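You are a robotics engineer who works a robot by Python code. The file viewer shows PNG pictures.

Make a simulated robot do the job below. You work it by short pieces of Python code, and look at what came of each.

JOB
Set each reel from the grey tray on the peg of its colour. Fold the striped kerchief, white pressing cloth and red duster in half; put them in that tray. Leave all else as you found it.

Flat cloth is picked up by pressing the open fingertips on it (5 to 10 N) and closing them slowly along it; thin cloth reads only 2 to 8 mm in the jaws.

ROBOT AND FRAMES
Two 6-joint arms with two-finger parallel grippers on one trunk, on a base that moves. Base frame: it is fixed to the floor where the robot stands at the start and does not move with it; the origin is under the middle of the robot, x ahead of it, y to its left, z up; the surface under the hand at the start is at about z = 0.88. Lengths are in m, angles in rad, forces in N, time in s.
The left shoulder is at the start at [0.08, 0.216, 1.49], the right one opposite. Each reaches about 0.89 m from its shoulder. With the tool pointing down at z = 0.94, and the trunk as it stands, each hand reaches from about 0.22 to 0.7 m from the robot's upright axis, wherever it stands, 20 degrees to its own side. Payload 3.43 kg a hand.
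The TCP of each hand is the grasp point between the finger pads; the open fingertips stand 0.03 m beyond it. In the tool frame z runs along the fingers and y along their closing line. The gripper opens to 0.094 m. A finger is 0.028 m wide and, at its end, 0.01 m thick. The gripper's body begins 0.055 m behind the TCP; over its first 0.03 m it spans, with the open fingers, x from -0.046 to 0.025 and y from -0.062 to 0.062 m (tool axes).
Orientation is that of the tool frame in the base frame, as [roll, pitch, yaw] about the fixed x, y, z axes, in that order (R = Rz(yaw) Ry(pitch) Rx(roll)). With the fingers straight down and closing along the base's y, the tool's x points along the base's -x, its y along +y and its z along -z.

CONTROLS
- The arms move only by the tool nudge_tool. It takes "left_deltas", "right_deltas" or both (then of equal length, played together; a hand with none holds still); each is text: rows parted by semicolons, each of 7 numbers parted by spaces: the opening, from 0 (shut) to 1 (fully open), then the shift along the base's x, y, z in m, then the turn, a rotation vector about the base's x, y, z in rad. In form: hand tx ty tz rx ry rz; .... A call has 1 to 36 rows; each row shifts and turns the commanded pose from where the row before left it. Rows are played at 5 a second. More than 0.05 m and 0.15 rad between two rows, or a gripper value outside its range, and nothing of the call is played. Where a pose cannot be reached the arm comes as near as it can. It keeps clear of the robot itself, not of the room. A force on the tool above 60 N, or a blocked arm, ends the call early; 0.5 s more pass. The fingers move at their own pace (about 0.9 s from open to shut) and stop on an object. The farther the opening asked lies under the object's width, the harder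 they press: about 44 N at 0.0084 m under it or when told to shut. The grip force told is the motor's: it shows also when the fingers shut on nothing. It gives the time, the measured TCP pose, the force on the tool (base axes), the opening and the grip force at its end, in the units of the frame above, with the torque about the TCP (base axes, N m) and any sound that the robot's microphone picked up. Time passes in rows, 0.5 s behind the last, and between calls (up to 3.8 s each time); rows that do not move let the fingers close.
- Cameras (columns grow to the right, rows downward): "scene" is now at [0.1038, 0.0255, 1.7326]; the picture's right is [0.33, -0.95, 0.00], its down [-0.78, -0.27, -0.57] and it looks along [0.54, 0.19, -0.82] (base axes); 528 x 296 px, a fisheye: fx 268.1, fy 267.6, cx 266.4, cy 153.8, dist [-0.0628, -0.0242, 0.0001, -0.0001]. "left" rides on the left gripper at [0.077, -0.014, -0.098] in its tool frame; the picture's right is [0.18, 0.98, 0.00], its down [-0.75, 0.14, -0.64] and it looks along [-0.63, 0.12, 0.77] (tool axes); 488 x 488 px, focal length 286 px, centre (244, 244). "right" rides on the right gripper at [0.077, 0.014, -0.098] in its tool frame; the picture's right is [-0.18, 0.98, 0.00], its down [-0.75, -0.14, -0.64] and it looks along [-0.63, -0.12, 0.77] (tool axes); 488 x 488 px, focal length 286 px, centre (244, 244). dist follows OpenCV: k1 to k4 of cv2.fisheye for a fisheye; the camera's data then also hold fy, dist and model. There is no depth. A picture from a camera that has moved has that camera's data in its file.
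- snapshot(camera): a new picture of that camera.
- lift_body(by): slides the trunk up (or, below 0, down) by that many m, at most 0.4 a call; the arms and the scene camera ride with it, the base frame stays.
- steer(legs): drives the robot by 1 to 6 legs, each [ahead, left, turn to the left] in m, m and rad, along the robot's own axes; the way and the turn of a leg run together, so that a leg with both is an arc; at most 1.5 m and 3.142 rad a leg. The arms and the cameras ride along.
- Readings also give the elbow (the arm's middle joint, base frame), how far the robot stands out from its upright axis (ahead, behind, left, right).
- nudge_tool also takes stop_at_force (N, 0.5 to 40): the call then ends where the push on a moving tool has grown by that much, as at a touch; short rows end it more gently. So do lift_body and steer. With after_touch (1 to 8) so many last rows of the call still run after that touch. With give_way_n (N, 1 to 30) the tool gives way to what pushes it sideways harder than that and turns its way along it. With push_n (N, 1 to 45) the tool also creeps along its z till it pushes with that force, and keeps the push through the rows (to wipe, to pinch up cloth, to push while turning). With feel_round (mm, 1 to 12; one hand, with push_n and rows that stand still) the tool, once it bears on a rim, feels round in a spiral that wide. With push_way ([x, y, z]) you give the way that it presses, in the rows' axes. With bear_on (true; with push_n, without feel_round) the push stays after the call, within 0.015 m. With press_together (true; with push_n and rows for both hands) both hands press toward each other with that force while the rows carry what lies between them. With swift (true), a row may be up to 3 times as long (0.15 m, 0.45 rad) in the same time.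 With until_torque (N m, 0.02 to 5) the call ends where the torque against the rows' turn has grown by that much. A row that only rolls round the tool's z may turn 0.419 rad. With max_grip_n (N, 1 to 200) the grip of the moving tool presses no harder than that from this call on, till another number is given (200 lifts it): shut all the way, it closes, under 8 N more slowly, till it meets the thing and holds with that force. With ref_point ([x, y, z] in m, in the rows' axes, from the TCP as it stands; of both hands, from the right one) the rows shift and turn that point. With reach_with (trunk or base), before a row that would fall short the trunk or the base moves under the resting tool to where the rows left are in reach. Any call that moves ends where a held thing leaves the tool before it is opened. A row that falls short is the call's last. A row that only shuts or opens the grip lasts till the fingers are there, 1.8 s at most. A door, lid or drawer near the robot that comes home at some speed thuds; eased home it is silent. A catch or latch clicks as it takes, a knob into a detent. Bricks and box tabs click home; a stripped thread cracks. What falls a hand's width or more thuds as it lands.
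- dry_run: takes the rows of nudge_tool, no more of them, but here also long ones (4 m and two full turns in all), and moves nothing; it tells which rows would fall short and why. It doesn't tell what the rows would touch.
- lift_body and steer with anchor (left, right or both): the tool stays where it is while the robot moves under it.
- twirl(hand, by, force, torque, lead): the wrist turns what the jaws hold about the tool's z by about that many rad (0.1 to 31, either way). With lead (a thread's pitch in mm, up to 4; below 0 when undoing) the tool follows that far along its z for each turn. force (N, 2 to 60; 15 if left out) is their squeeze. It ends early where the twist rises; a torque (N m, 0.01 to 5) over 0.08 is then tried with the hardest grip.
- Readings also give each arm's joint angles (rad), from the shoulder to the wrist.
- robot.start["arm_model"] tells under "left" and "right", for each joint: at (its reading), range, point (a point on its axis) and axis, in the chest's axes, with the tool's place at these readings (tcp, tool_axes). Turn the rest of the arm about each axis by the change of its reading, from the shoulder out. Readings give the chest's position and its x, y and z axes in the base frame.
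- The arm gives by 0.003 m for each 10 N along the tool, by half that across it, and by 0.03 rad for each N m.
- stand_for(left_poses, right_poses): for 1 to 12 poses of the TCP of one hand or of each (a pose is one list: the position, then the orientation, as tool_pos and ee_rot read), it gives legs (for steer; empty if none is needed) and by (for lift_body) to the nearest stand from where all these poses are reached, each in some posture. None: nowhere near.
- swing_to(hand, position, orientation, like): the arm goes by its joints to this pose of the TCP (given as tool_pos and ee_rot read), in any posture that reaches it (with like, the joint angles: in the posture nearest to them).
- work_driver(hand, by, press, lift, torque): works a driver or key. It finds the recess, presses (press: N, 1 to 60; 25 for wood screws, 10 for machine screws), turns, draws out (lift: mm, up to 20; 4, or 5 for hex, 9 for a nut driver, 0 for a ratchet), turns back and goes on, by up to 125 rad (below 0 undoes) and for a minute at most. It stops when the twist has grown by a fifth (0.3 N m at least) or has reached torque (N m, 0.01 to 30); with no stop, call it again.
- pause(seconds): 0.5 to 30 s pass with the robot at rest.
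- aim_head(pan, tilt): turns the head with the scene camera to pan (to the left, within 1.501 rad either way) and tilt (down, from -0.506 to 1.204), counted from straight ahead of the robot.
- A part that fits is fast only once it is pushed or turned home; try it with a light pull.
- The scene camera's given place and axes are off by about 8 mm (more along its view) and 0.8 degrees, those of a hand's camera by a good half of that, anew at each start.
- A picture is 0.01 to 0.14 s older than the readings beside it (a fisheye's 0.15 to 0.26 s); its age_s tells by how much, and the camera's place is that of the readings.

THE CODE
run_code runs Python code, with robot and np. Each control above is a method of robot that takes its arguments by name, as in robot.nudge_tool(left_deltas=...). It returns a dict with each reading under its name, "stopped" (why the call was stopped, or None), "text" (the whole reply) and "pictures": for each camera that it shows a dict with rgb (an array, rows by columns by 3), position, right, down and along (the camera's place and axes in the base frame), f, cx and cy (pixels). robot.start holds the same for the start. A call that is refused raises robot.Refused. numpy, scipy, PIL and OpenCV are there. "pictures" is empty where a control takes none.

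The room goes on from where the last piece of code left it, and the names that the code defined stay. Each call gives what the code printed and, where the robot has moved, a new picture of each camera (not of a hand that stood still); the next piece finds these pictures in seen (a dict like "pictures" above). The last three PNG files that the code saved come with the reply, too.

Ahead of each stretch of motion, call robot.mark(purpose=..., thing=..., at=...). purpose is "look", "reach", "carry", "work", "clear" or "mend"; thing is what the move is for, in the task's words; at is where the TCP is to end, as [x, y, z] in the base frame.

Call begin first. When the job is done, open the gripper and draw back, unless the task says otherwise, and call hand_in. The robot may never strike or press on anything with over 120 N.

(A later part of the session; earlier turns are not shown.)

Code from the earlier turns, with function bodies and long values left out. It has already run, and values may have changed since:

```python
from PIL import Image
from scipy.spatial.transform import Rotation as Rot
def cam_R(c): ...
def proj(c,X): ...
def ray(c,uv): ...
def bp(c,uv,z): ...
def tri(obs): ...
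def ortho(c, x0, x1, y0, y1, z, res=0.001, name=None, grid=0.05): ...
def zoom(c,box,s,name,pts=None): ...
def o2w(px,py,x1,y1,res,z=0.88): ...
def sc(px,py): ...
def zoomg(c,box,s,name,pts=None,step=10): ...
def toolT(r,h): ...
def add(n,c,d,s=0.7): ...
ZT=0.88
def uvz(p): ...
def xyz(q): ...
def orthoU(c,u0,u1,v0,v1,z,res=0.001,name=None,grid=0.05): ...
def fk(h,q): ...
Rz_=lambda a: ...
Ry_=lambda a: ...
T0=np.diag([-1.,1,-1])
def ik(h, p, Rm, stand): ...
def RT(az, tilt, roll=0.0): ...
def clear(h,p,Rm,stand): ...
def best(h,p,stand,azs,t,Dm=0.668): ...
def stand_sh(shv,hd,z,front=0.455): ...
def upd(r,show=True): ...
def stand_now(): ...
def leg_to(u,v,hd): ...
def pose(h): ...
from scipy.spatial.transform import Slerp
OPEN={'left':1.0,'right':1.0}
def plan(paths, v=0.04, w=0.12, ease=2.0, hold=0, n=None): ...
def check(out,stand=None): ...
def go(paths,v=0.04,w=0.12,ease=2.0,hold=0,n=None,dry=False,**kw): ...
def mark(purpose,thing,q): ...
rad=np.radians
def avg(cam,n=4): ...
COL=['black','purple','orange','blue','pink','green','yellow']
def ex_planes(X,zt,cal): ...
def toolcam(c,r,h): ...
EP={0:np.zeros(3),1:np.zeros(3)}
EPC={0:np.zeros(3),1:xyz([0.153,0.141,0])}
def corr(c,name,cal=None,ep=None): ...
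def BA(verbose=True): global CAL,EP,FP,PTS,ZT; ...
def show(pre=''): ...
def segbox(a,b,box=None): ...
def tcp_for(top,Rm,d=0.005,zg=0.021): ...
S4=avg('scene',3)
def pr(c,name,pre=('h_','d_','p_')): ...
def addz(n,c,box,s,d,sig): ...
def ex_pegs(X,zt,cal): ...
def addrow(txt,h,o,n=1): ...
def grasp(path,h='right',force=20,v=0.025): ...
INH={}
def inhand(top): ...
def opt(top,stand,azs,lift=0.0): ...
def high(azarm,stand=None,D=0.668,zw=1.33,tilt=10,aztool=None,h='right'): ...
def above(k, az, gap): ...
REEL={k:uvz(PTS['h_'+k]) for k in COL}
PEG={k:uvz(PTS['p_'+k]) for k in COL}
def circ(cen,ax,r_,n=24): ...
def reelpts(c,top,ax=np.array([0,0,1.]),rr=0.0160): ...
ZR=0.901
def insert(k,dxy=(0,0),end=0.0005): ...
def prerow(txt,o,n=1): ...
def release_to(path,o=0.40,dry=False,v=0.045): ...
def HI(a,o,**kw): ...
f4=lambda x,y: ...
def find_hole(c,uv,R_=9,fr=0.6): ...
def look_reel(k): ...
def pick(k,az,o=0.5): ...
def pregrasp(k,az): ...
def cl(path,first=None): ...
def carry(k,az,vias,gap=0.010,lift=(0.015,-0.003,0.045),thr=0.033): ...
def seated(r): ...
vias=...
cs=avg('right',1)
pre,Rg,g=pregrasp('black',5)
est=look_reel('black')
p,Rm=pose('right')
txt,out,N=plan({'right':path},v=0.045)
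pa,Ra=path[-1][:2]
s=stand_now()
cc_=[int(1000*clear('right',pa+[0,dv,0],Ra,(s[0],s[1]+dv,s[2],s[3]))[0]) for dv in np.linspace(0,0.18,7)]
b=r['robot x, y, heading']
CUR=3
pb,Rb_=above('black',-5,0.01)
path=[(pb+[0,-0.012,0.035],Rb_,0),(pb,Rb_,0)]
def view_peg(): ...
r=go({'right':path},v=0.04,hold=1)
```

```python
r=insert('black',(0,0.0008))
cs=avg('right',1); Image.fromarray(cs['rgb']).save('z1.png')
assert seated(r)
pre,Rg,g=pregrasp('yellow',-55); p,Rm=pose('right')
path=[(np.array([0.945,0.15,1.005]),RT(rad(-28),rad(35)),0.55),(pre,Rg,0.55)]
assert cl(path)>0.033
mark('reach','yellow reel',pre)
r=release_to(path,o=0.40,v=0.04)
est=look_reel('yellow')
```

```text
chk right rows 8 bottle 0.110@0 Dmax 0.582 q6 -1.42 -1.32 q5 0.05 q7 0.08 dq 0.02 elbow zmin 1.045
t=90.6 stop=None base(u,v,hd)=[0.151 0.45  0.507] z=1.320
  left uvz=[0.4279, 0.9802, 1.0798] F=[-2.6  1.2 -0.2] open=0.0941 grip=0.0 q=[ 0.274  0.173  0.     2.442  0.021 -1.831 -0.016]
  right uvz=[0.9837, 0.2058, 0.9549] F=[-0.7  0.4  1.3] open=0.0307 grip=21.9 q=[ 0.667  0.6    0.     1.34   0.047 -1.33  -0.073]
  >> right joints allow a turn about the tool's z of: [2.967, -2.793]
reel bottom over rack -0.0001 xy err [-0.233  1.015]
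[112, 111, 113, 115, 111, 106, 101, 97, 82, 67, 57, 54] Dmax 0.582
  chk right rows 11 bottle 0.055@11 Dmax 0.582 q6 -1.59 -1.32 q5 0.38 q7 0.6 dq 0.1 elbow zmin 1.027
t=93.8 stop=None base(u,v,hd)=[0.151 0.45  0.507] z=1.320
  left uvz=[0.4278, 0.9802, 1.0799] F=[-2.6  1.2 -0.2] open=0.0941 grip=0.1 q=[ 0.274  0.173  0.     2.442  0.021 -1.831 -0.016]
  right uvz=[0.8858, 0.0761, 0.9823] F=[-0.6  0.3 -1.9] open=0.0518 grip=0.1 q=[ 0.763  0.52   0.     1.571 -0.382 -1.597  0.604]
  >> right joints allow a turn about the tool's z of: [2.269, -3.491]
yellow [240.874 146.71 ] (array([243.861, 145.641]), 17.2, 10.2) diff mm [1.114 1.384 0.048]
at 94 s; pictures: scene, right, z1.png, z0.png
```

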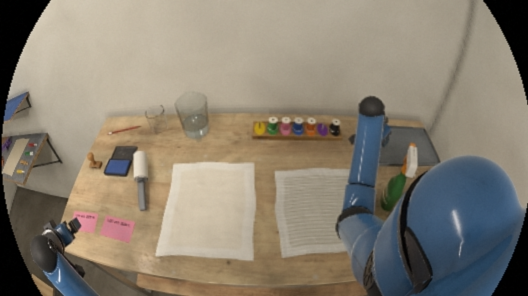

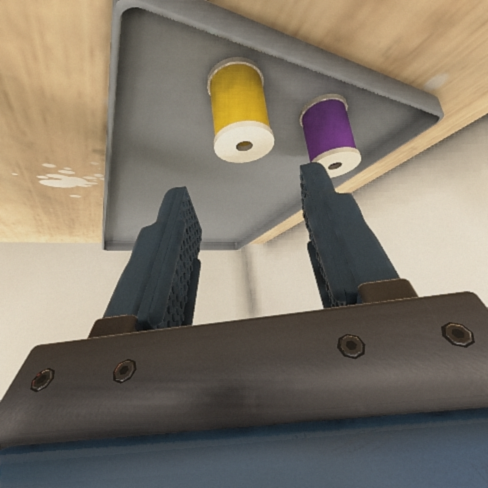

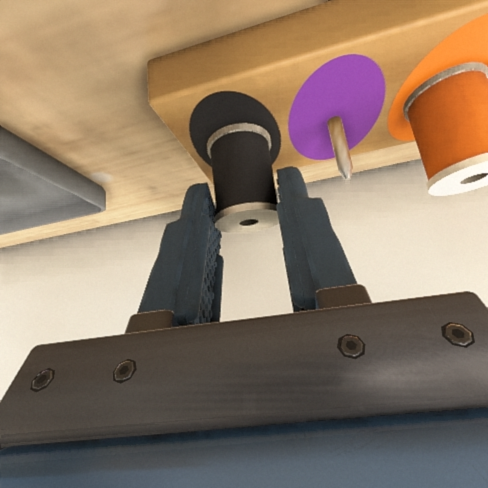

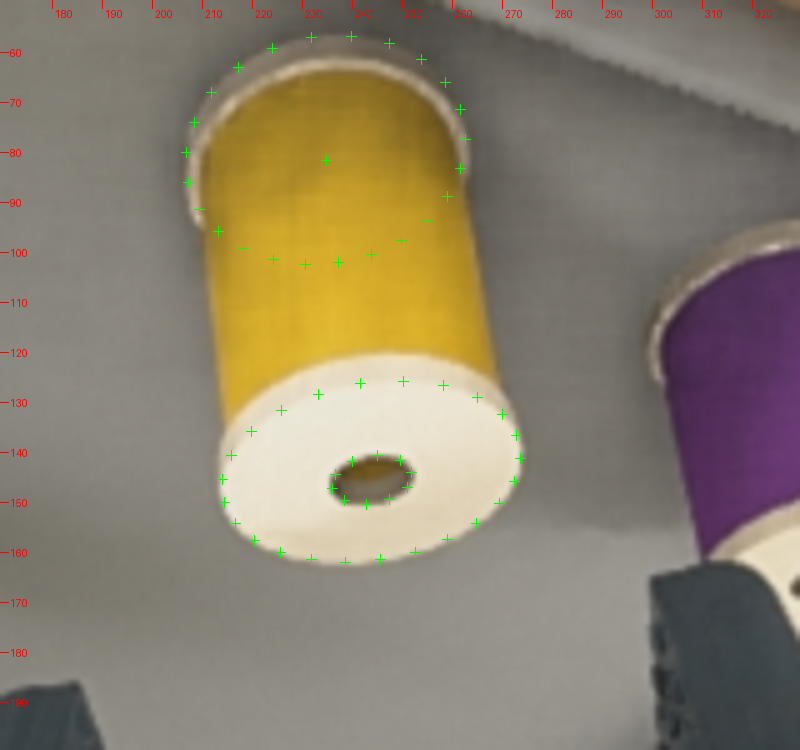

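```python
REEL['yellow']=est.copy()
r=pick('yellow',-55,0.5)
assert 0.028<r['right_opening']<0.033
for k in COL: PEG[k]=PEG[k]+[0,0.0006,0]
vias=[(np.array([0.915,0.19,1.025]),RT(rad(-33),rad(35)),0),(np.array([0.96,0.40,1.035]),RT(rad(-6),rad(35)),0)]
r=carry('yellow',0,vias,lift=(0,0.004,0.04))
```

```text
chk right rows 4 bottle 0.054@0 Dmax 0.561 q6 -1.59 -1.47 q5 0.38 q7 0.65 dq 0.05 elbow zmin 1.022
t=96.4 stop=None base(u,v,hd)=[0.151 0.45  0.507] z=1.320
  left uvz=[0.4278, 0.9803, 1.0798] F=[-2.6  1.2 -0.2] open=0.0941 grip=0.0 q=[ 0.274  0.173  0.     2.442  0.021 -1.831 -0.016]
  right uvz=[0.8936, 0.0711, 0.9373] F=[-1.1  0.6 -1.3] open=0.0310 grip=16.7 q=[ 0.768  0.503  0.     1.452 -0.384 -1.471  0.648]
  >> right joints allow a turn about the tool's z of: [2.269, -3.665]
hole [245.924 220.388] (array([248.133, 220.792]), 19.7, 6.8) diff mm [ 1.349 -0.359  0.   ]
in hand [-2.966  0.    17.368]
[64, 64, 61, 62, 82, 112, 143, 169, 190, 206, 217, 230, 243, 248, 248]
  chk right rows 14 bottle 0.062@2 Dmax 0.594 q6 -1.67 -1.39 q5 0.38 q7 0.65 dq 0.12 elbow zmin 1.022
t=99.7 stop=None base(u,v,hd)=[0.151 0.45  0.507] z=1.320
  left uvz=[0.428, 0.9804, 1.0797] F=[-1.2  0.4  0.8] open=0.0941 grip=0.1 q=[ 0.274  0.173  0.     2.442  0.021 -1.831 -0.016]
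  right uvz=[0.9845, 0.4879, 0.9959] F=[-0.6  0.8  0.7] open=0.0310 grip=17.0 q=[ 0.173  0.716  0.     1.267 -0.197 -1.405  0.311]
  >> right joints allow a turn about the tool's z of: [2.618, -3.316]
at 100 s; pictures: scene, right, z1.png, z2.png
```

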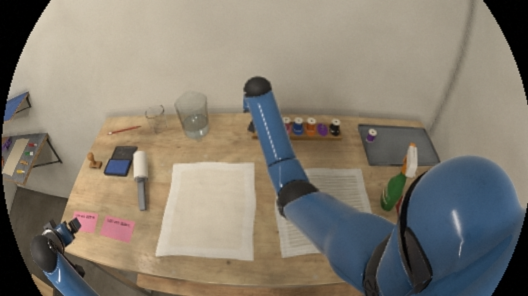

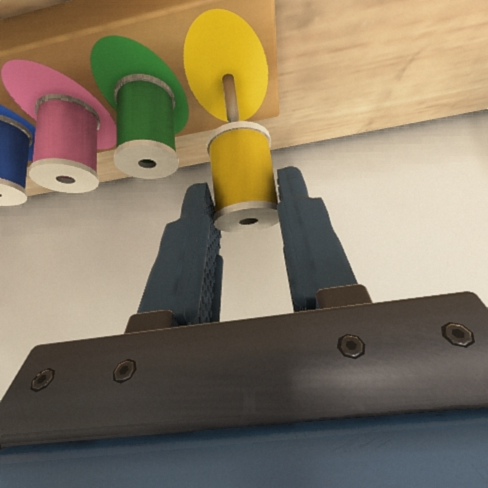

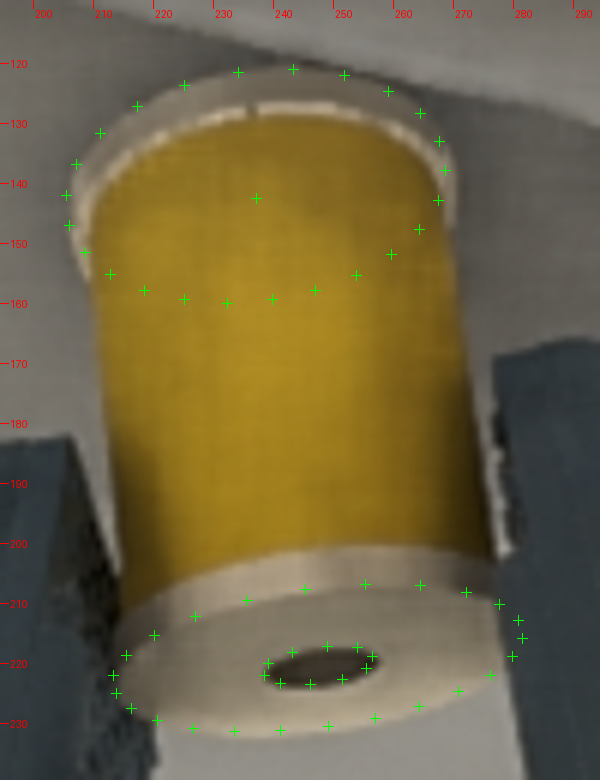

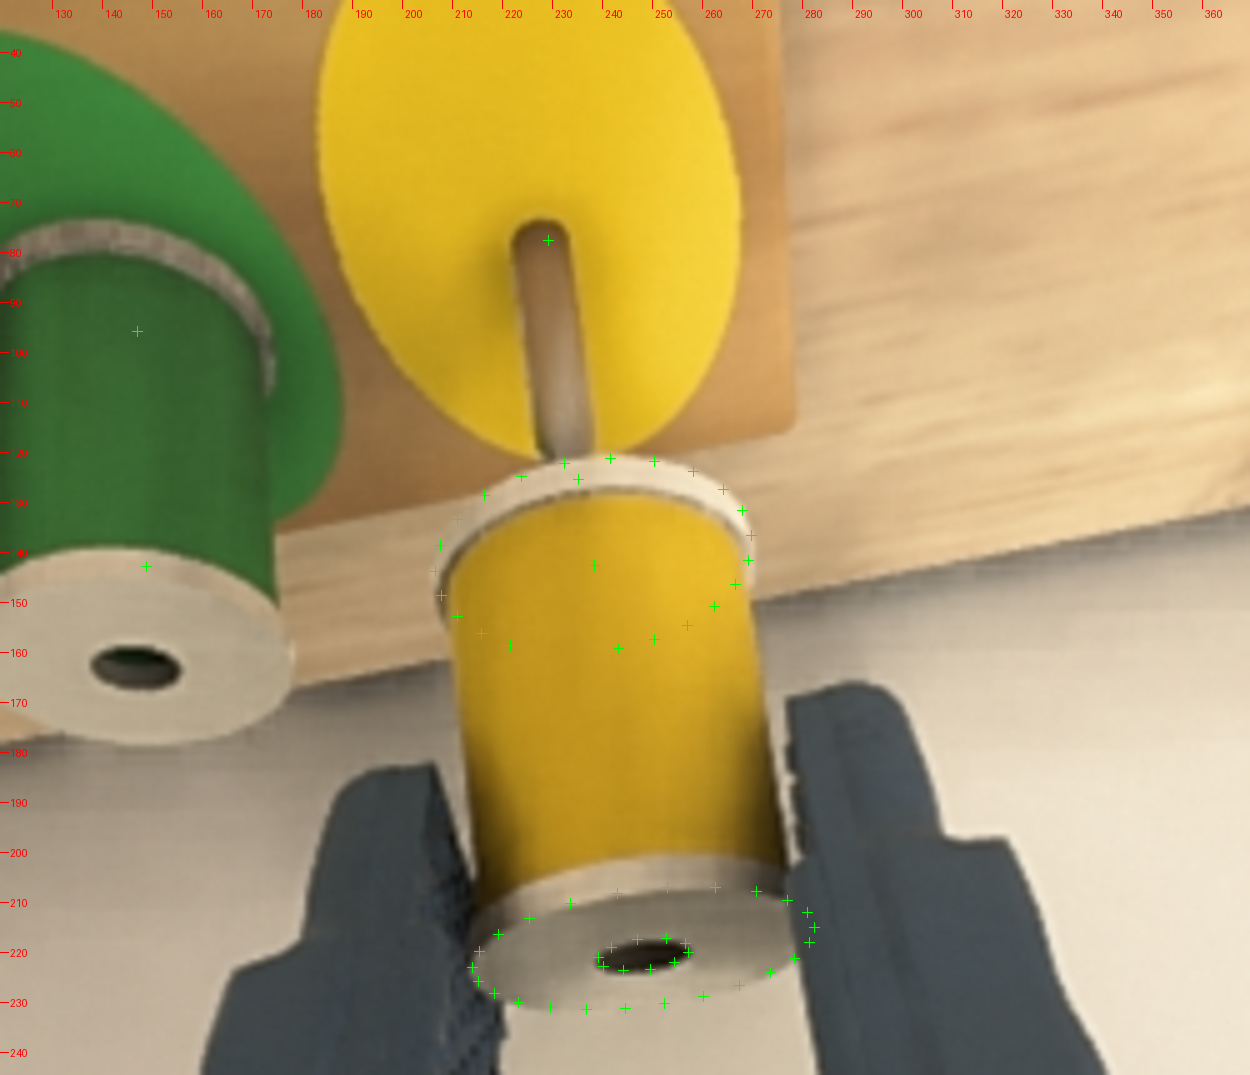

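```python
r=insert('yellow',(0,-0.0007))
cs=avg('right',1); Image.fromarray(cs['rgb']).save('z1.png')
assert seated(r)
REEL['purple'][:2]+=[0.0008,0.0012]
pre,Rg,g=pregrasp('purple',-45)
path=[(np.array([0.955,0.42,1.01]),RT(rad(-6),rad(35)),0.55),(np.array([0.94,0.19,1.012]),RT(rad(-33),rad(35)),0.55),(pre,Rg,0.55)]
assert cl(path)>0.033
mark('reach','purple reel',pre)
r=release_to(path,o=0.39,v=0.045)
est=look_reel('purple')
```

```text
chk right rows 8 bottle 0.248@8 Dmax 0.606 q6 -1.4 -1.3 q5 0.2 q7 0.33 dq 0.01 elbow zmin 1.064
t=102.0 stop=None base(u,v,hd)=[0.151 0.45  0.507] z=1.320
  left uvz=[0.428, 0.9803, 1.0798] F=[-1.2  0.4  0.9] open=0.0941 grip=0.0 q=[ 0.274  0.173  0.     2.442  0.021 -1.831 -0.016]
  right uvz=[0.9835, 0.4864, 0.956] F=[-0.3  0.5 -0.4] open=0.0310 grip=16.2 q=[ 0.175  0.681  0.     1.203 -0.201 -1.307  0.33 ]
  >> right joints allow a turn about the tool's z of: [2.618, -3.316]
reel bottom over rack 0.0005 xy err [-0.396 -1.109]
[248, 248, 248, 237, 226, 215, 201, 180, 159, 137, 115, 94, 79, 74] Dmax 0.605
  chk right rows 13 bottle 0.074@13 Dmax 0.605 q6 -1.6 -1.3 q5 0.3 q7 0.49 dq 0.15 elbow zmin 1.034
t=105.7 stop=None base(u,v,hd)=[0.151 0.45  0.507] z=1.320
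  left uvz=[0.4278, 0.9803, 1.0798] F=[-0.7 -1.2  0.5] open=0.0941 grip=0.1 q=[ 0.274  0.173  0.     2.442  0.021 -1.831 -0.016]
  right uvz=[0.9514, 0.0719, 0.9826] F=[-1.1  0.5  0.1] open=0.0522 grip=0.1 q=[ 0.771  0.667  0.     1.312 -0.291 -1.44   0.478]
  >> right joints allow a turn about the tool's z of: [2.443, -3.491]
purple [241.552 146.519] (array([241.477, 146.56 ]), 16.7, 10.0) diff mm [-0.032 -0.028  0.018]
at 106 s; pictures: scene, right, z1.png, z0.png
```

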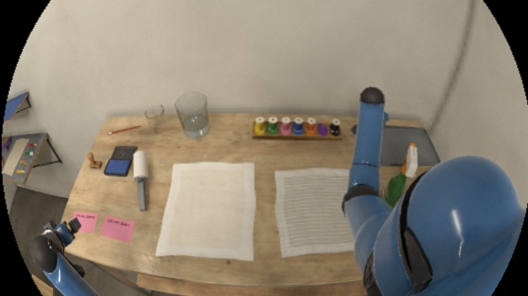

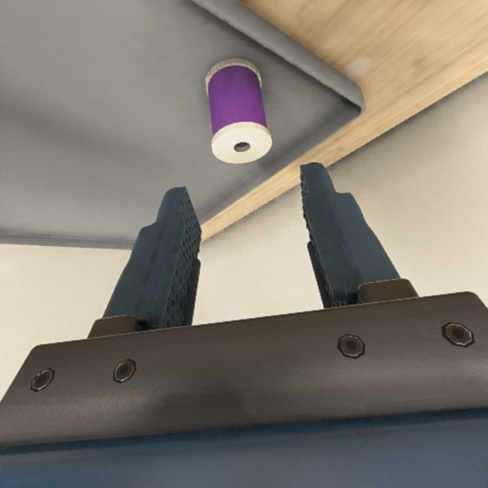

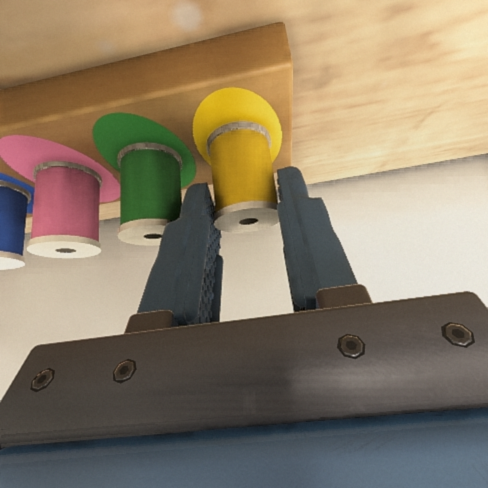

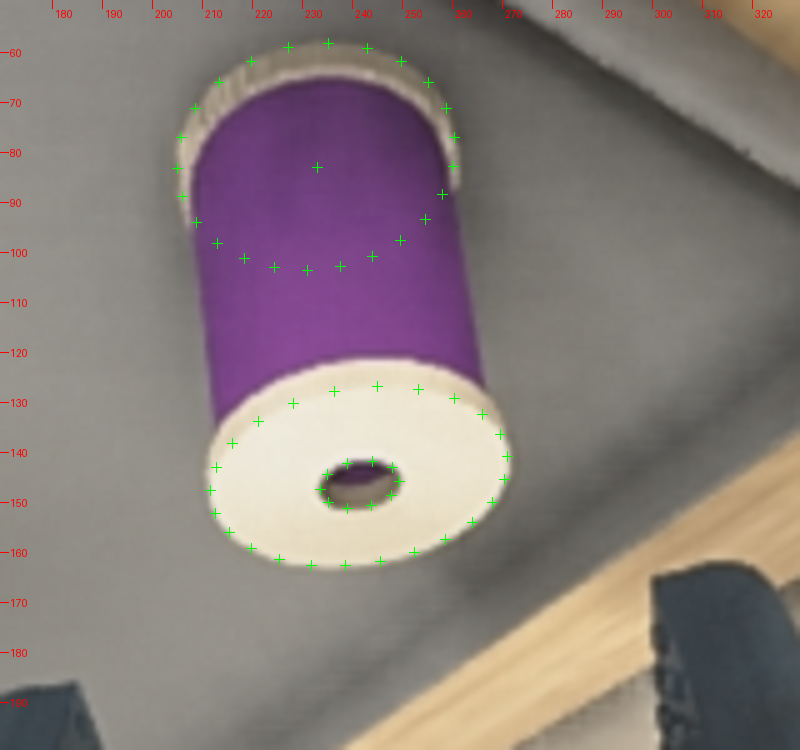

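```python
r=pick('purple',-45,0.5)
assert 0.028<r['right_opening']<0.033
vias=[(np.array([0.965,0.15,1.025]),RT(rad(-24),rad(35)),0)]
r=carry('purple',0,vias,lift=(0,0.004,0.045))
```

```text
chk right rows 4 bottle 0.071@4 Dmax 0.610 q6 -1.43 -1.29 q5 0.3 q7 0.52 dq 0.06 elbow zmin 1.057
t=108.4 stop=None base(u,v,hd)=[0.151 0.45  0.507] z=1.320
  left uvz=[0.4278, 0.9803, 1.0798] F=[-0.7 -1.2  0.5] open=0.0941 grip=0.0 q=[ 0.274  0.173  0.     2.442  0.021 -1.831 -0.016]
  right uvz=[0.9594, 0.0664, 0.9369] F=[-1.5  0.1  1.5] open=0.0307 grip=16.8 q=[ 0.775  0.663  0.     1.173 -0.304 -1.3    0.527]
  >> right joints allow a turn about the tool's z of: [2.443, -3.491]
hole [246.337 221.001] (array([248.335, 221.272]), 19.5, 7.0) diff mm [ 1.181 -0.014  0.   ]
in hand [-2.833  0.    16.823]
[71, 71, 74, 76, 85, 97, 105, 116, 126, 131, 135, 136]
  chk right rows 11 bottle 0.072@1 Dmax 0.611 q6 -1.52 -1.29 q5 0.3 q7 0.53 dq 0.1 elbow zmin 1.050
t=111.0 stop=None base(u,v,hd)=[0.151 0.45  0.507] z=1.320
  left uvz=[0.428, 0.9801, 1.0799] F=[-0.4 -1.  -0.1] open=0.0941 grip=0.0 q=[ 0.274  0.173  0.     2.442  0.021 -1.831 -0.016]
  right uvz=[0.9846, 0.2518, 0.9959] F=[-0.8  0.2 -1.2] open=0.0304 grip=16.1 q=[ 0.599  0.628  0.     1.428  0.054 -1.447 -0.077]
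  >> right joints allow a turn about the tool's z of: [2.967, -2.793]
at 111 s; pictures: scene, right, z1.png, z2.png
```

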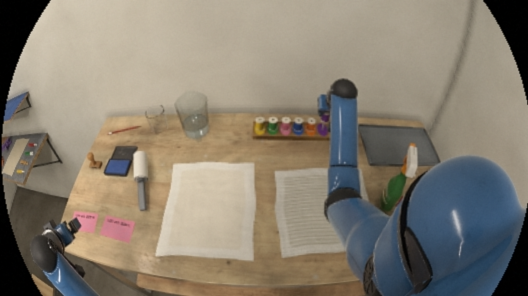

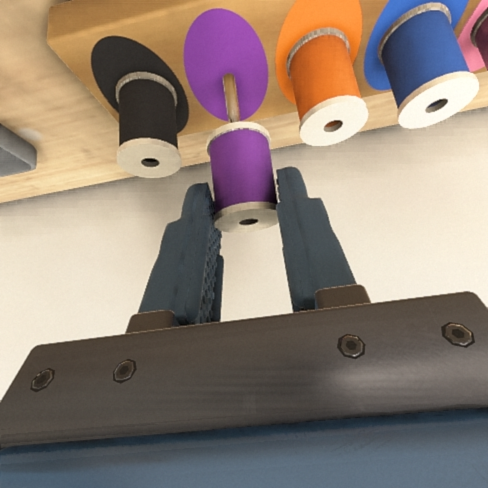

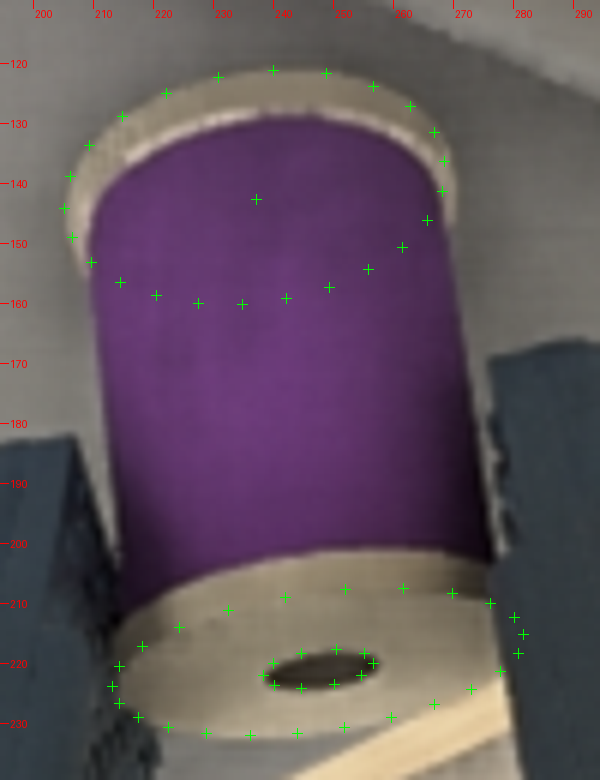

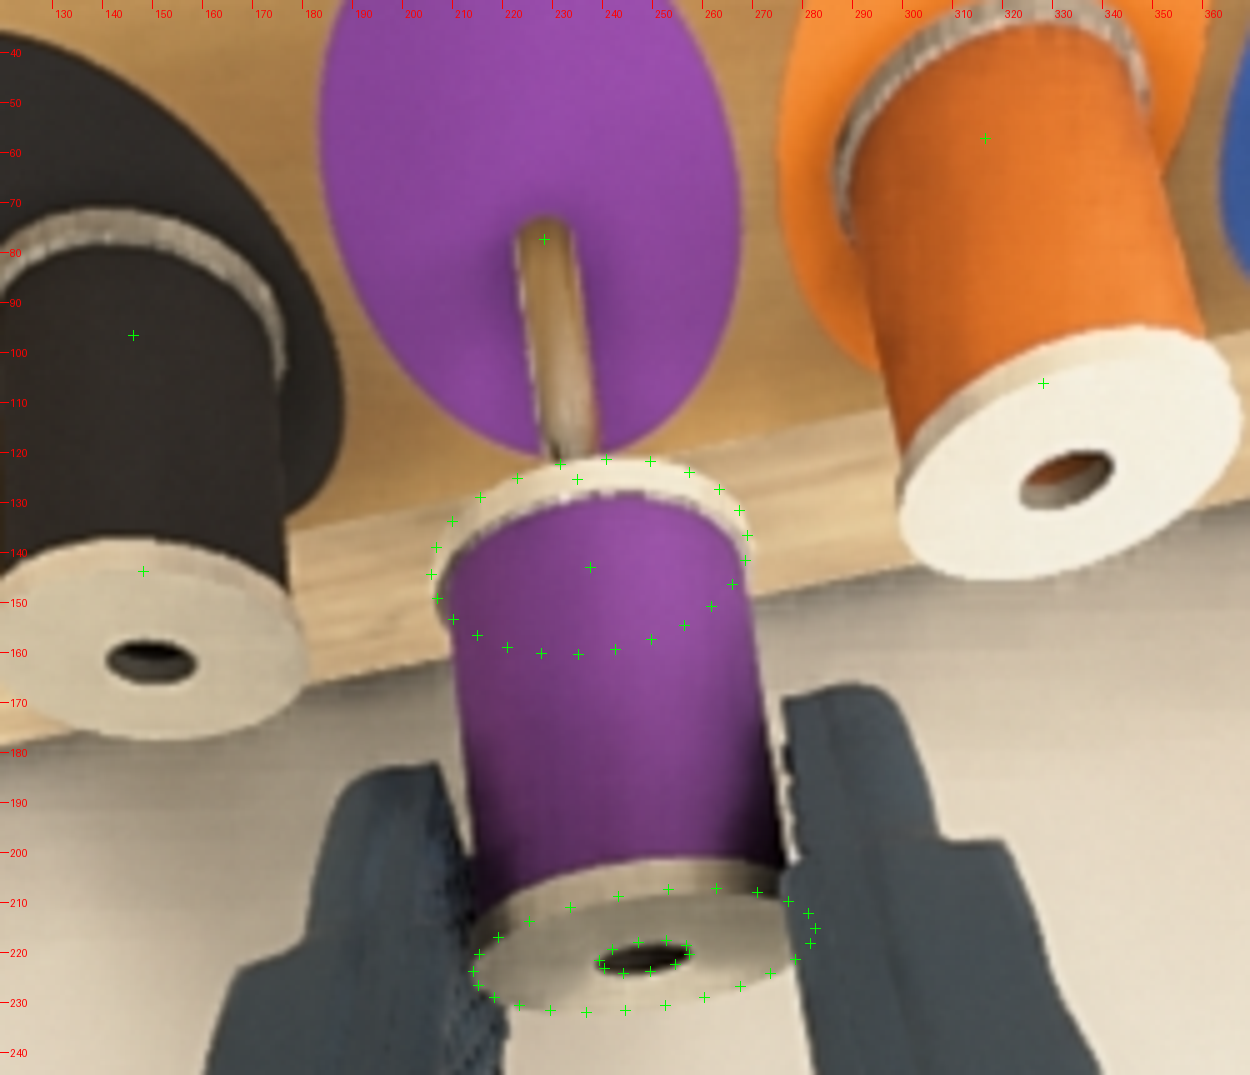

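```python
r=insert('purple',(0,-0.0002)); print(seated(r))
S5=avg('scene',4); S5['ep']=CUR
orthoU(corr(S5,'scene'),0.4,1.15,0.0,0.95,ZT,0.0007,'o0.png',0.05)
orthoU(corr(S4,'scene'),0.4,1.15,-0.35,0.6,ZT,0.0007,'o1.png',0.05)
```

```text
chk right rows 8 bottle 0.135@3 Dmax 0.579 q6 -1.44 -1.34 q5 0.06 q7 0.09 dq 0.02 elbow zmin 1.042
t=113.3 stop=None base(u,v,hd)=[0.151 0.45  0.507] z=1.320
  left uvz=[0.4278, 0.9803, 1.0798] F=[-0.4 -1.  -0.1] open=0.0941 grip=0.1 q=[ 0.274  0.173  0.     2.442  0.021 -1.831 -0.016]
  right uvz=[0.9835, 0.2512, 0.9551] F=[-0.9  0.1  0.3] open=0.0304 grip=16.4 q=[ 0.6    0.588  0.     1.365  0.056 -1.344 -0.082]
  >> right joints allow a turn about the tool's z of: [2.967, -2.793]
reel bottom over rack -0.0001 xy err [-0.861 -0.445]
True
at 113 s; pictures: scene, right, o0.png, o1.png
```

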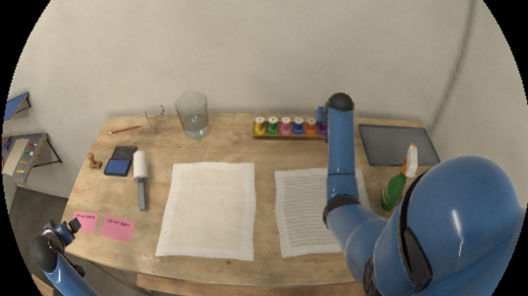

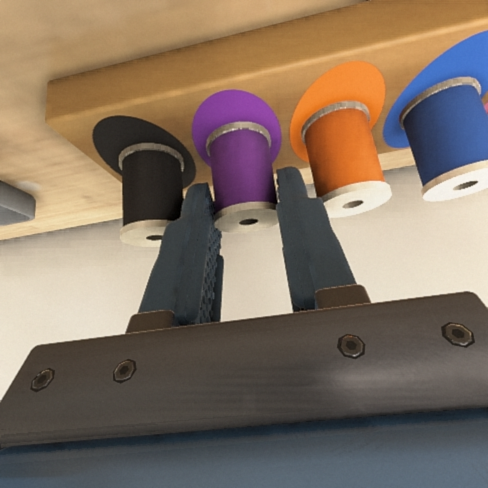

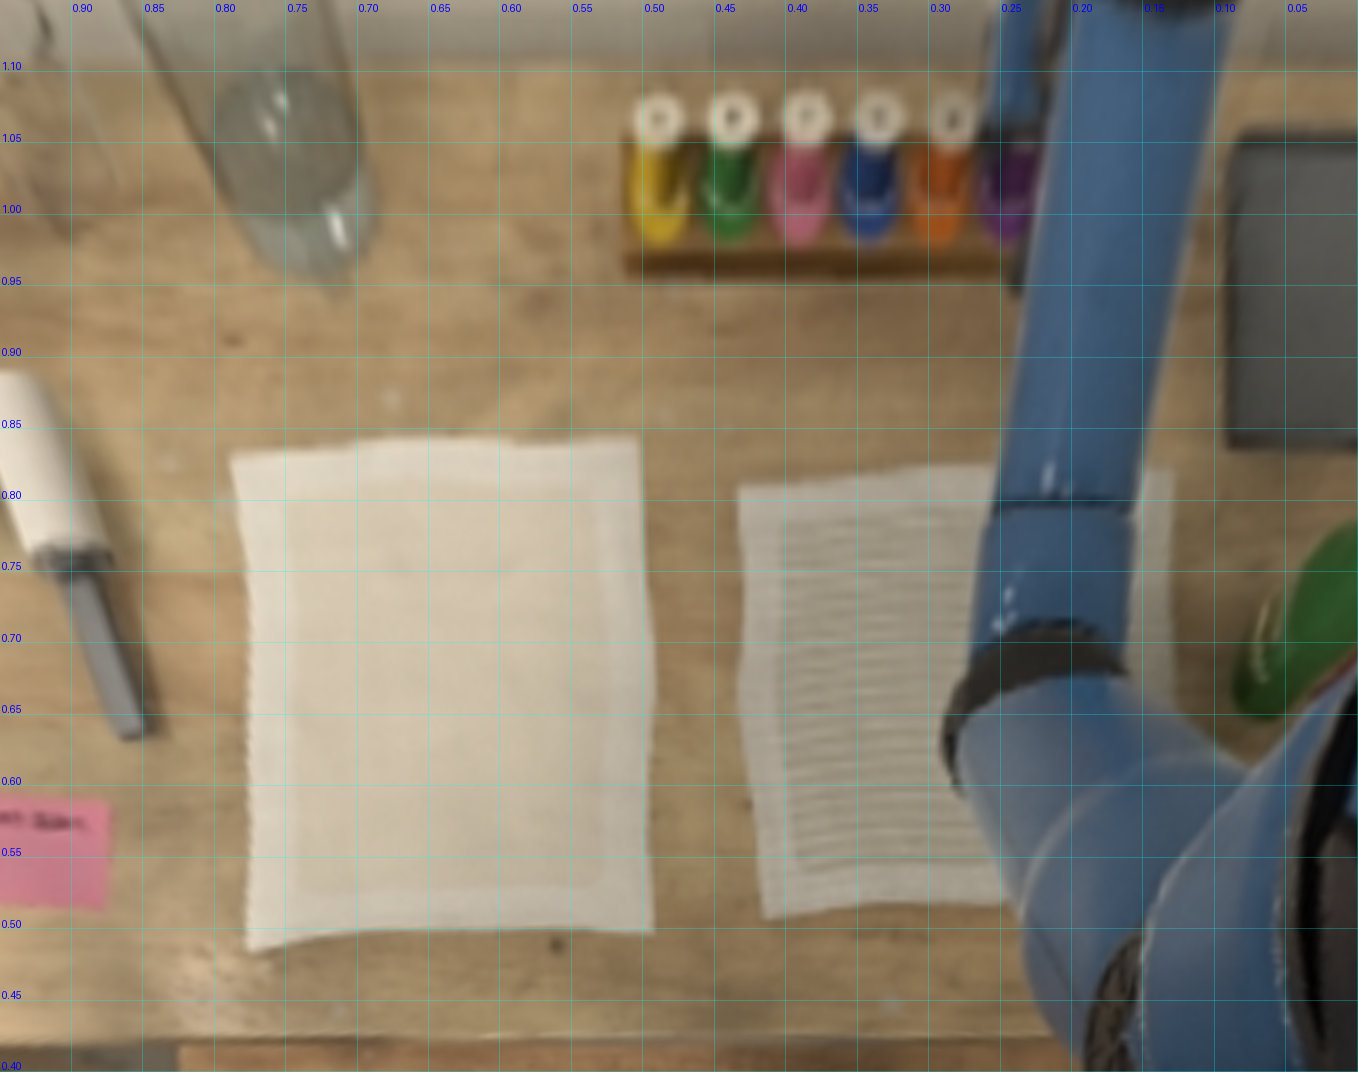

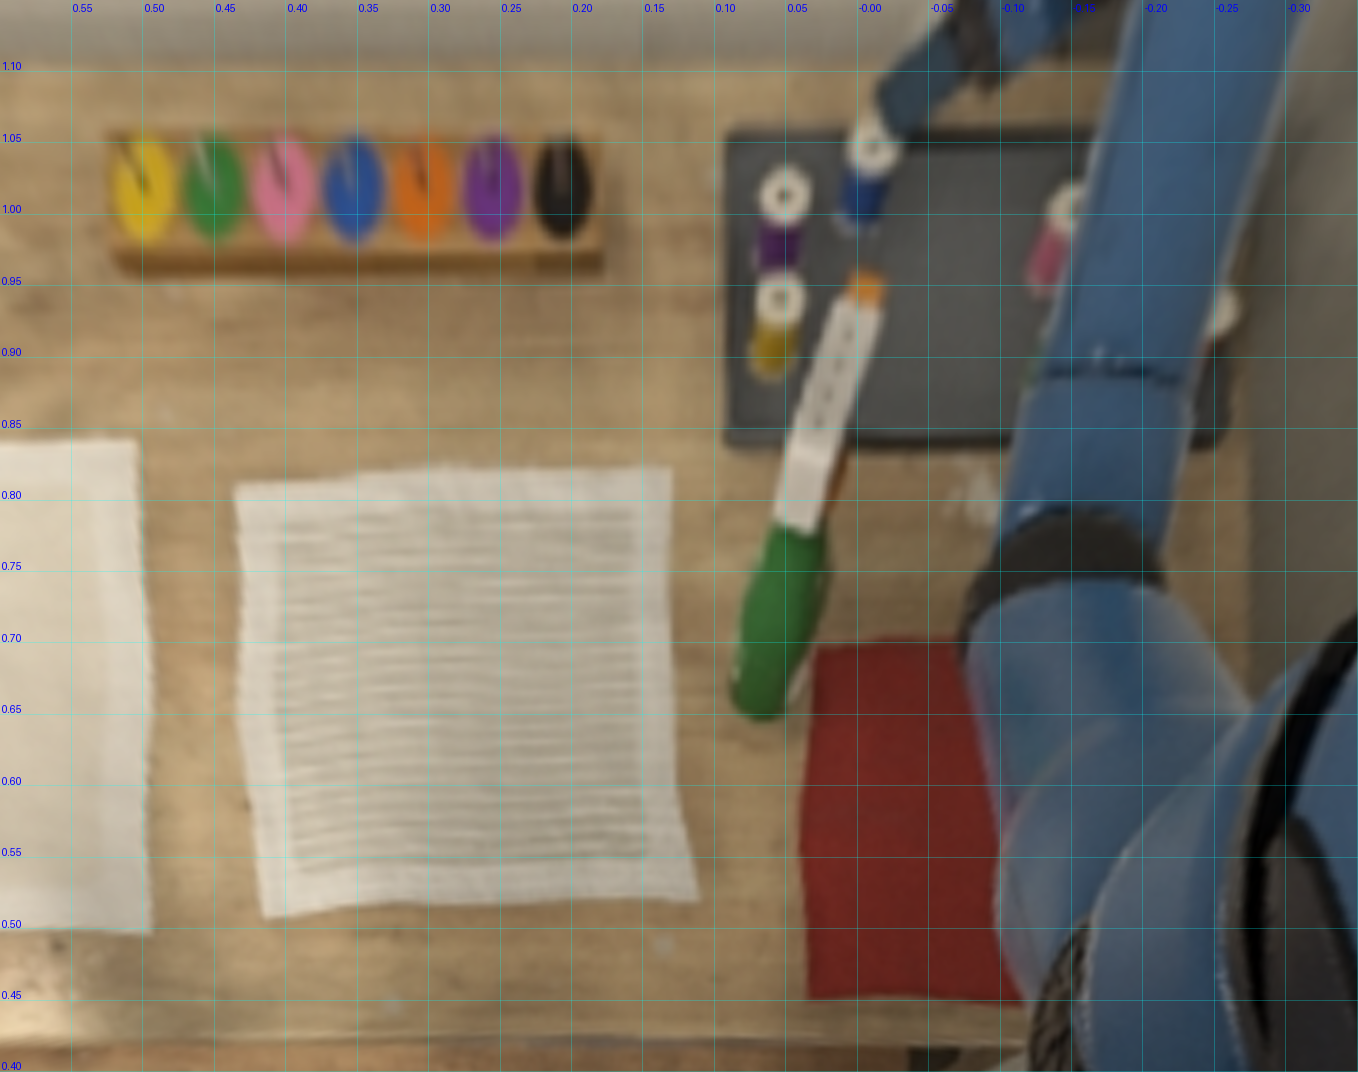

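```python
Rx_=lambda a: np.array([[1,0,0],[0,np.cos(a),-np.sin(a)],[0,np.sin(a),np.cos(a)]])
RC0=np.array([[0,1.,0],[1,0,0],[0,0,-1]])  # columns: x=+v, y=+u, z=down
def RC(f=0,s=0,yaw=0): return Rz_(rad(yaw))@Ry_(-rad(f))@Rx_(-rad(s))@RC0   # f: fingers lean forward; s: wrist leans to the left
print(RC(0,20)[:,2],RC(20,0)[:,2],np.linalg.det(RC0))
def tip2tcp(t,Rm): return np.array(t,float)-0.03*Rm[:,2]
def rep(h,tip,Rm,stand):
    cb,D,q=clear(h,tip2tcp(tip,Rm),Rm,stand); return '(cb %3d D %3d q6 %.2f)'%(cb*1000,D*1000,q[5])
for sz in (1.32,1.36):
  for sv in (0.06,0.12,0.18):
    stand=(0.195,sv,0,sz); print(stand)
    for s_ in (0,10,18):
        print('  s',s_,'L end f0',rep('left',(0.87,0.055,0.892),RC(0,s_),stand),'f10',rep('left',(0.87,0.055,0.892),RC(10,s_),stand),'f20',rep('left',(0.87,0.055,0.892),RC(20,s_),stand),'start f40',rep('left',(1.025,0.055,1.05),RC(40,s_),stand))
    print('  R end',rep('right',(0.87,-0.19,0.892),RC(10),stand),'start',rep('right',(1.025,-0.19,1.05),RC(40),stand))
for sz in (1.32,1.36):
  for su in (0.06,0.1,0.14):
    stand=(su,0.33,0,sz); print(stand,'K',rep('left',(0.661,0.408,0.882),RC(),stand),rep('right',(0.671,0.163,0.882),RC(),stand))
```

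```text
[ 0.    -0.342 -0.94 ] [ 0.342  0.    -0.94 ] 1.0
(0.195, 0.06, 0, 1.32)
  s 0 L end f0 (cb   1 D 663 q6 -1.65) f10 (cb -17 D 628 q6 -1.64) f20 (cb -32 D 597 q6 -1.56) start f40 (cb  48 D 644 q6 -1.25)
  s 10 L end f0 (cb  27 D 652 q6 -1.65) f10 (cb  14 D 616 q6 -1.61) f20 (cb   3 D 585 q6 -1.52) start f40 (cb  57 D 634 q6 -1.23)
  s 18 L end f0 (cb  46 D 646 q6 -1.64) f10 (cb  37 D 612 q6 -1.58) f20 (cb  22 D 582 q6 -1.48) start f40 (cb  70 D 632 q6 -1.21)
  R end (cb 161 D 589 q6 -1.74) start (cb 169 D 607 q6 -1.35)
(0.195, 0.12, 0, 1.32)
  s 0 L end f0 (cb  25 D 685 q6 -1.40) f10 (cb  -7 D 651 q6 -1.55) f20 (cb -27 D 622 q6 -1.50) start f40 (cb  71 D 667 q6 -1.15)
  s 10 L end f0 (cb  39 D 671 q6 -1.53) f10 (cb  22 D 637 q6 -1.54) f20 (cb   6 D 606 q6 -1.46) start f40 (cb  81 D 654 q6 -1.15)
  s 18 L end f0 (cb  54 D 663 q6 -1.53) f10 (cb  37 D 629 q6 -1.51) f20 (cb  22 D 600 q6 -1.42) start f40 (cb  95 D 648 q6 -1.13)
  R end (cb 148 D 595 q6 -1.73) start (cb 151 D 613 q6 -1.34)
(0.195, 0.18, 0, 1.32)
  s 0 L end f0 (cb  30 D 712 q6 -1.41) f10 (cb   4 D 679 q6 -1.36) f20 (cb -22 D 651 q6 -1.40) start f40 (cb  99 D 695 q6 -0.97)
  s 10 L end f0 (cb  52 D 695 q6 -1.32) f10 (cb  29 D 661 q6 -1.42) f20 (cb   9 D 633 q6 -1.37) start f40 (cb 103 D 678 q6 -0.98)
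  s 18 L end f0 (cb  54 D 684 q6 -1.26) f10 (cb  37 D 651 q6 -1.40) f20 (cb  22 D 623 q6 -1.34) start f40 (cb 113 D 670 q6 -1.00)
  R end (cb 134 D 608 q6 -1.70) start (cb 126 D 625 q6 -1.31)
(0.195, 0.06, 0, 1.36)
  s 0 L end f0 (cb  11 D 676 q6 -1.49) f10 (cb -13 D 642 q6 -1.52) f20 (cb -31 D 612 q6 -1.44) start f40 (cb  62 D 651 q6 -1.16)
  s 10 L end f0 (cb  31 D 665 q6 -1.52) f10 (cb  16 D 631 q6 -1.50) f20 (cb   3 D 601 q6 -1.40) start f40 (cb  73 D 641 q6 -1.14)
  s 18 L end f0 (cb  52 D 660 q6 -1.51) f10 (cb  37 D 627 q6 -1.47) f20 (cb  22 D 598 q6 -1.37) start f40 (cb  84 D 639 q6 -1.12)
  R end (cb 161 D 603 q6 -1.63) start (cb 174 D 614 q6 -1.26)
(0.195, 0.12, 0, 1.36)
  s 0 L end f0 (cb  29 D 698 q6 -1.35) f10 (cb  -2 D 665 q6 -1.42) f20 (cb -26 D 636 q6 -1.38) start f40 (cb  84 D 674 q6 -1.04)
  s 10 L end f0 (cb  50 D 684 q6 -1.27) f10 (cb  24 D 650 q6 -1.41) f20 (cb   6 D 621 q6 -1.34) start f40 (cb  91 D 661 q6 -1.05)
  s 18 L end f0 (cb  54 D 676 q6 -1.38) f10 (cb  37 D 643 q6 -1.39) f20 (cb  22 D 615 q6 -1.30) start f40 (cb 103 D 656 q6 -1.03)
  R end (cb 149 D 610 q6 -1.62) start (cb 159 D 620 q6 -1.25)
(0.195, 0.18, 0, 1.36)
  s 0 L end f0 (cb  33 D 724 q6 -1.36) f10 (cb  11 D 692 q6 -1.19) f20 (cb -21 D 665 q6 -1.27) start f40 (cb 103 D 701 q6 -0.91)
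  s 10 L end f0 (cb  52 D 707 q6 -1.27) f10 (cb  31 D 675 q6 -1.26) f20 (cb   9 D 647 q6 -1.25) start f40 (cb 117 D 685 q6 -0.79)
  s 18 L end f0 (cb  54 D 697 q6 -1.21) f10 (cb  37 D 665 q6 -1.27) f20 (cb  22 D 638 q6 -1.22) start f40 (cb 121 D 677 q6 -0.87)
  R end (cb 134 D 622 q6 -1.59) start (cb 136 D 632 q6 -1.22)
(0.06, 0.33, 0, 1.32) K (cb 262 D 576 q6 -1.94) (cb  17 D 570 q6 -1.95)
(0.1, 0.33, 0, 1.32) K (cb 262 D 540 q6 -2.01) (cb  17 D 533 q6 -2.03)
(0.14, 0.33, 0, 1.32) K (cb 262 D 504 q6 -2.07) (cb  17 D 497 q6 -2.09)
(0.06, 0.33, 0, 1.36) K (cb 262 D 591 q6 -1.83) (cb  17 D 586 q6 -1.84)
(0.1, 0.33, 0, 1.36) K (cb 262 D 556 q6 -1.90) (cb  17 D 550 q6 -1.91)
(0.14, 0.33, 0, 1.36) K (cb 262 D 522 q6 -1.96) (cb  17 D 514 q6 -1.97)
at 113 s; pictures: none, as the robot has not moved
```

```python
SK=(0.03,0.33,0.0,1.32); s=stand_now()
def rel_to_now(p,Rm,S):
    s=stand_now(); Z=Rz_(s[2]-S[2]); q=Z@(np.array(p)-[S[0],S[1],0])+[s[0],s[1],0]; return q,Z@Rm
KL=np.array([0.6605,0.408,ZT]); KR=np.array([0.6705,0.163,ZT])
hl=rel_to_now(tip2tcp(KL+[0.02,0,0.085],RC(18)),RC(18),SK)
hr=(np.array([0.78,0.22,1.02]),RC(30))
p,Rm=pose('right'); pl_,Rl_=pose('left')
paths={'right':[(p+[0,0,0.022]-0.008*Rm[:,2],Rm,0.385),(np.array([0.93,0.245,1.02]),Rz_(0)@Ry_(-rad(35))@Rz_(rad(-18))@T0,0.5),hr+(0.5,)]}
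S_=Slerp([0,1],Rot.from_matrix([Rl_,hl[1]]))
paths['left']=[(pl_+(hl[0]-pl_)*f,S_(f).as_matrix(),0.5) for f in (0.1,0.35,1.0)]
print(Rot.from_matrix(RC0@T0.T).as_rotvec(),hl[0])
txt,out,N=plan(paths,v=0.04); check(out); prerow(txt,{'right':0.385,'left':0.5})
for f in np.linspace(0,1,5):
    S=tuple(np.array(s)*(1-f)+np.array(SK)*f); print(clear('right',*hr,S),ik('right',*hr,S)[2])
print(robot.dry_run(**txt)['text'], leg_to(*SK[:3]))
```

```text
[-0.    -0.    -1.571] [0.673 0.83  0.994]
  chk right rows 18 bottle 0.084@18 Dmax 0.578 q6 -1.92 -1.34 q5 0.12 q7 1.42 dq 0.12 elbow zmin 0.979
  chk left rows 18 bottle 0.654@18 Dmax 0.533 q6 -1.88 -1.83 q5 0.09 q7 1.34 dq 0.09 elbow zmin 0.970
(0.08419219639731074, 0.3817696609131243, array([ 0.731,  0.257,  0.   ,  2.181, -0.118, -1.923, -1.417])) [0.45  0.272 0.979]
(0.08419219639731074, 0.4222970880666941, array([ 0.453,  0.349,  0.   ,  2.034, -0.038, -1.86 , -1.519])) [0.433 0.238 0.992]
(0.08419219639731074, 0.47258081378472044, array([ 0.212,  0.465,  0.   ,  1.838,  0.021, -1.779, -1.602])) [0.417 0.209 1.013]
(0.08419219639731074, 0.5294566797321405, array([ 0.002,  0.602,  0.   ,  1.592,  0.062, -1.673, -1.672])) [0.4   0.185 1.042]
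(0.08419219639731074, 0.5904917656788399, array([-0.184,  0.768,  0.   ,  1.277,  0.092, -1.53 , -1.734])) [0.383 0.165 1.085]
every row is in reach [-0.1484925924537365, -0.08690369496451285, -0.507]
at 113 s; pictures: scene
```

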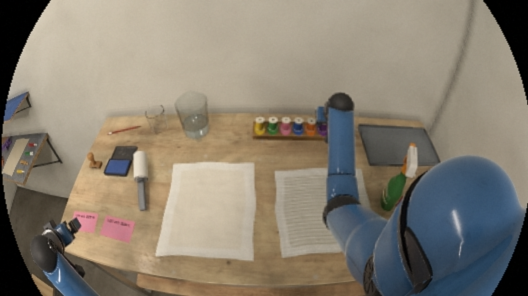

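```python
mark('reach','striped kerchief',tip2tcp(KR,RC()))
r=upd(robot.nudge_tool(**txt,max_grip_n=200)); OPEN.update(left=0.5,right=0.5)
r=upd(robot.steer(legs=[leg_to(*SK[:3])],anchor='right'))
robot.mark(purpose='look',thing='striped kerchief and tray',at=list(r['right_tool_pos']))
r=upd(robot.aim_head(pan=-0.15,tilt=0.85))
b=r['robot x, y, heading']; EP[4]=np.zeros(3); EPC[4]=np.array([b[0],b[1],0]); CUR=4
S6=avg('scene',4); S6['ep']=CUR
orthoU(corr(S6,'scene'),0.4,1.15,-0.05,0.85,ZT,0.0007,'o0.png',0.05)
```

```text
t=118.8 stop=None base(u,v,hd)=[0.151 0.45  0.507] z=1.320
  left uvz=[0.673, 0.8299, 0.9946] F=[-1.2  1.2  0.2] open=0.0467 grip=0.0 q=[-0.269  0.593  0.     1.58  -0.089 -1.869 -1.342]
  right uvz=[0.7798, 0.2203, 1.02] F=[0.3 1.1 1. ] open=0.0464 grip=0.1 q=[ 0.73   0.251  0.     2.192  0.113 -1.93   1.422]
  >> left joints allow a turn about the tool's z of: [1.571, -4.363]
  >> right joints allow a turn about the tool's z of: [1.571, -4.363]
t=123.3 stop=None base(u,v,hd)=[0.032 0.324 0.008] z=1.320
  left uvz=[0.671, 0.4114, 0.9946] F=[-0.9  1.9 -0.1] open=0.0467 grip=0.1 q=[-0.269  0.593  0.     1.58  -0.089 -1.869 -1.342]
  right uvz=[0.7795, 0.2239, 1.0201] F=[ 1.2 -1.1 -1. ] open=0.0464 grip=0.1 q=[-0.187  0.764  0.     1.288 -0.098 -1.543  1.742]
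t=124.5 stop=None base(u,v,hd)=[0.032 0.324 0.008] z=1.320
  left uvz=[0.6712, 0.4116, 0.9945] F=[-1.   2.  -0.1] open=0.0467 grip=0.0 q=[-0.269  0.593  0.     1.58  -0.089 -1.869 -1.342]
  right uvz=[0.7797, 0.224, 1.02] F=[ 1.2 -1.  -1.1] open=0.0464 grip=0.0 q=[-0.187  0.763  0.     1.29  -0.098 -1.543  1.742]
at 125 s; pictures: scene, right, left, o0.png
```

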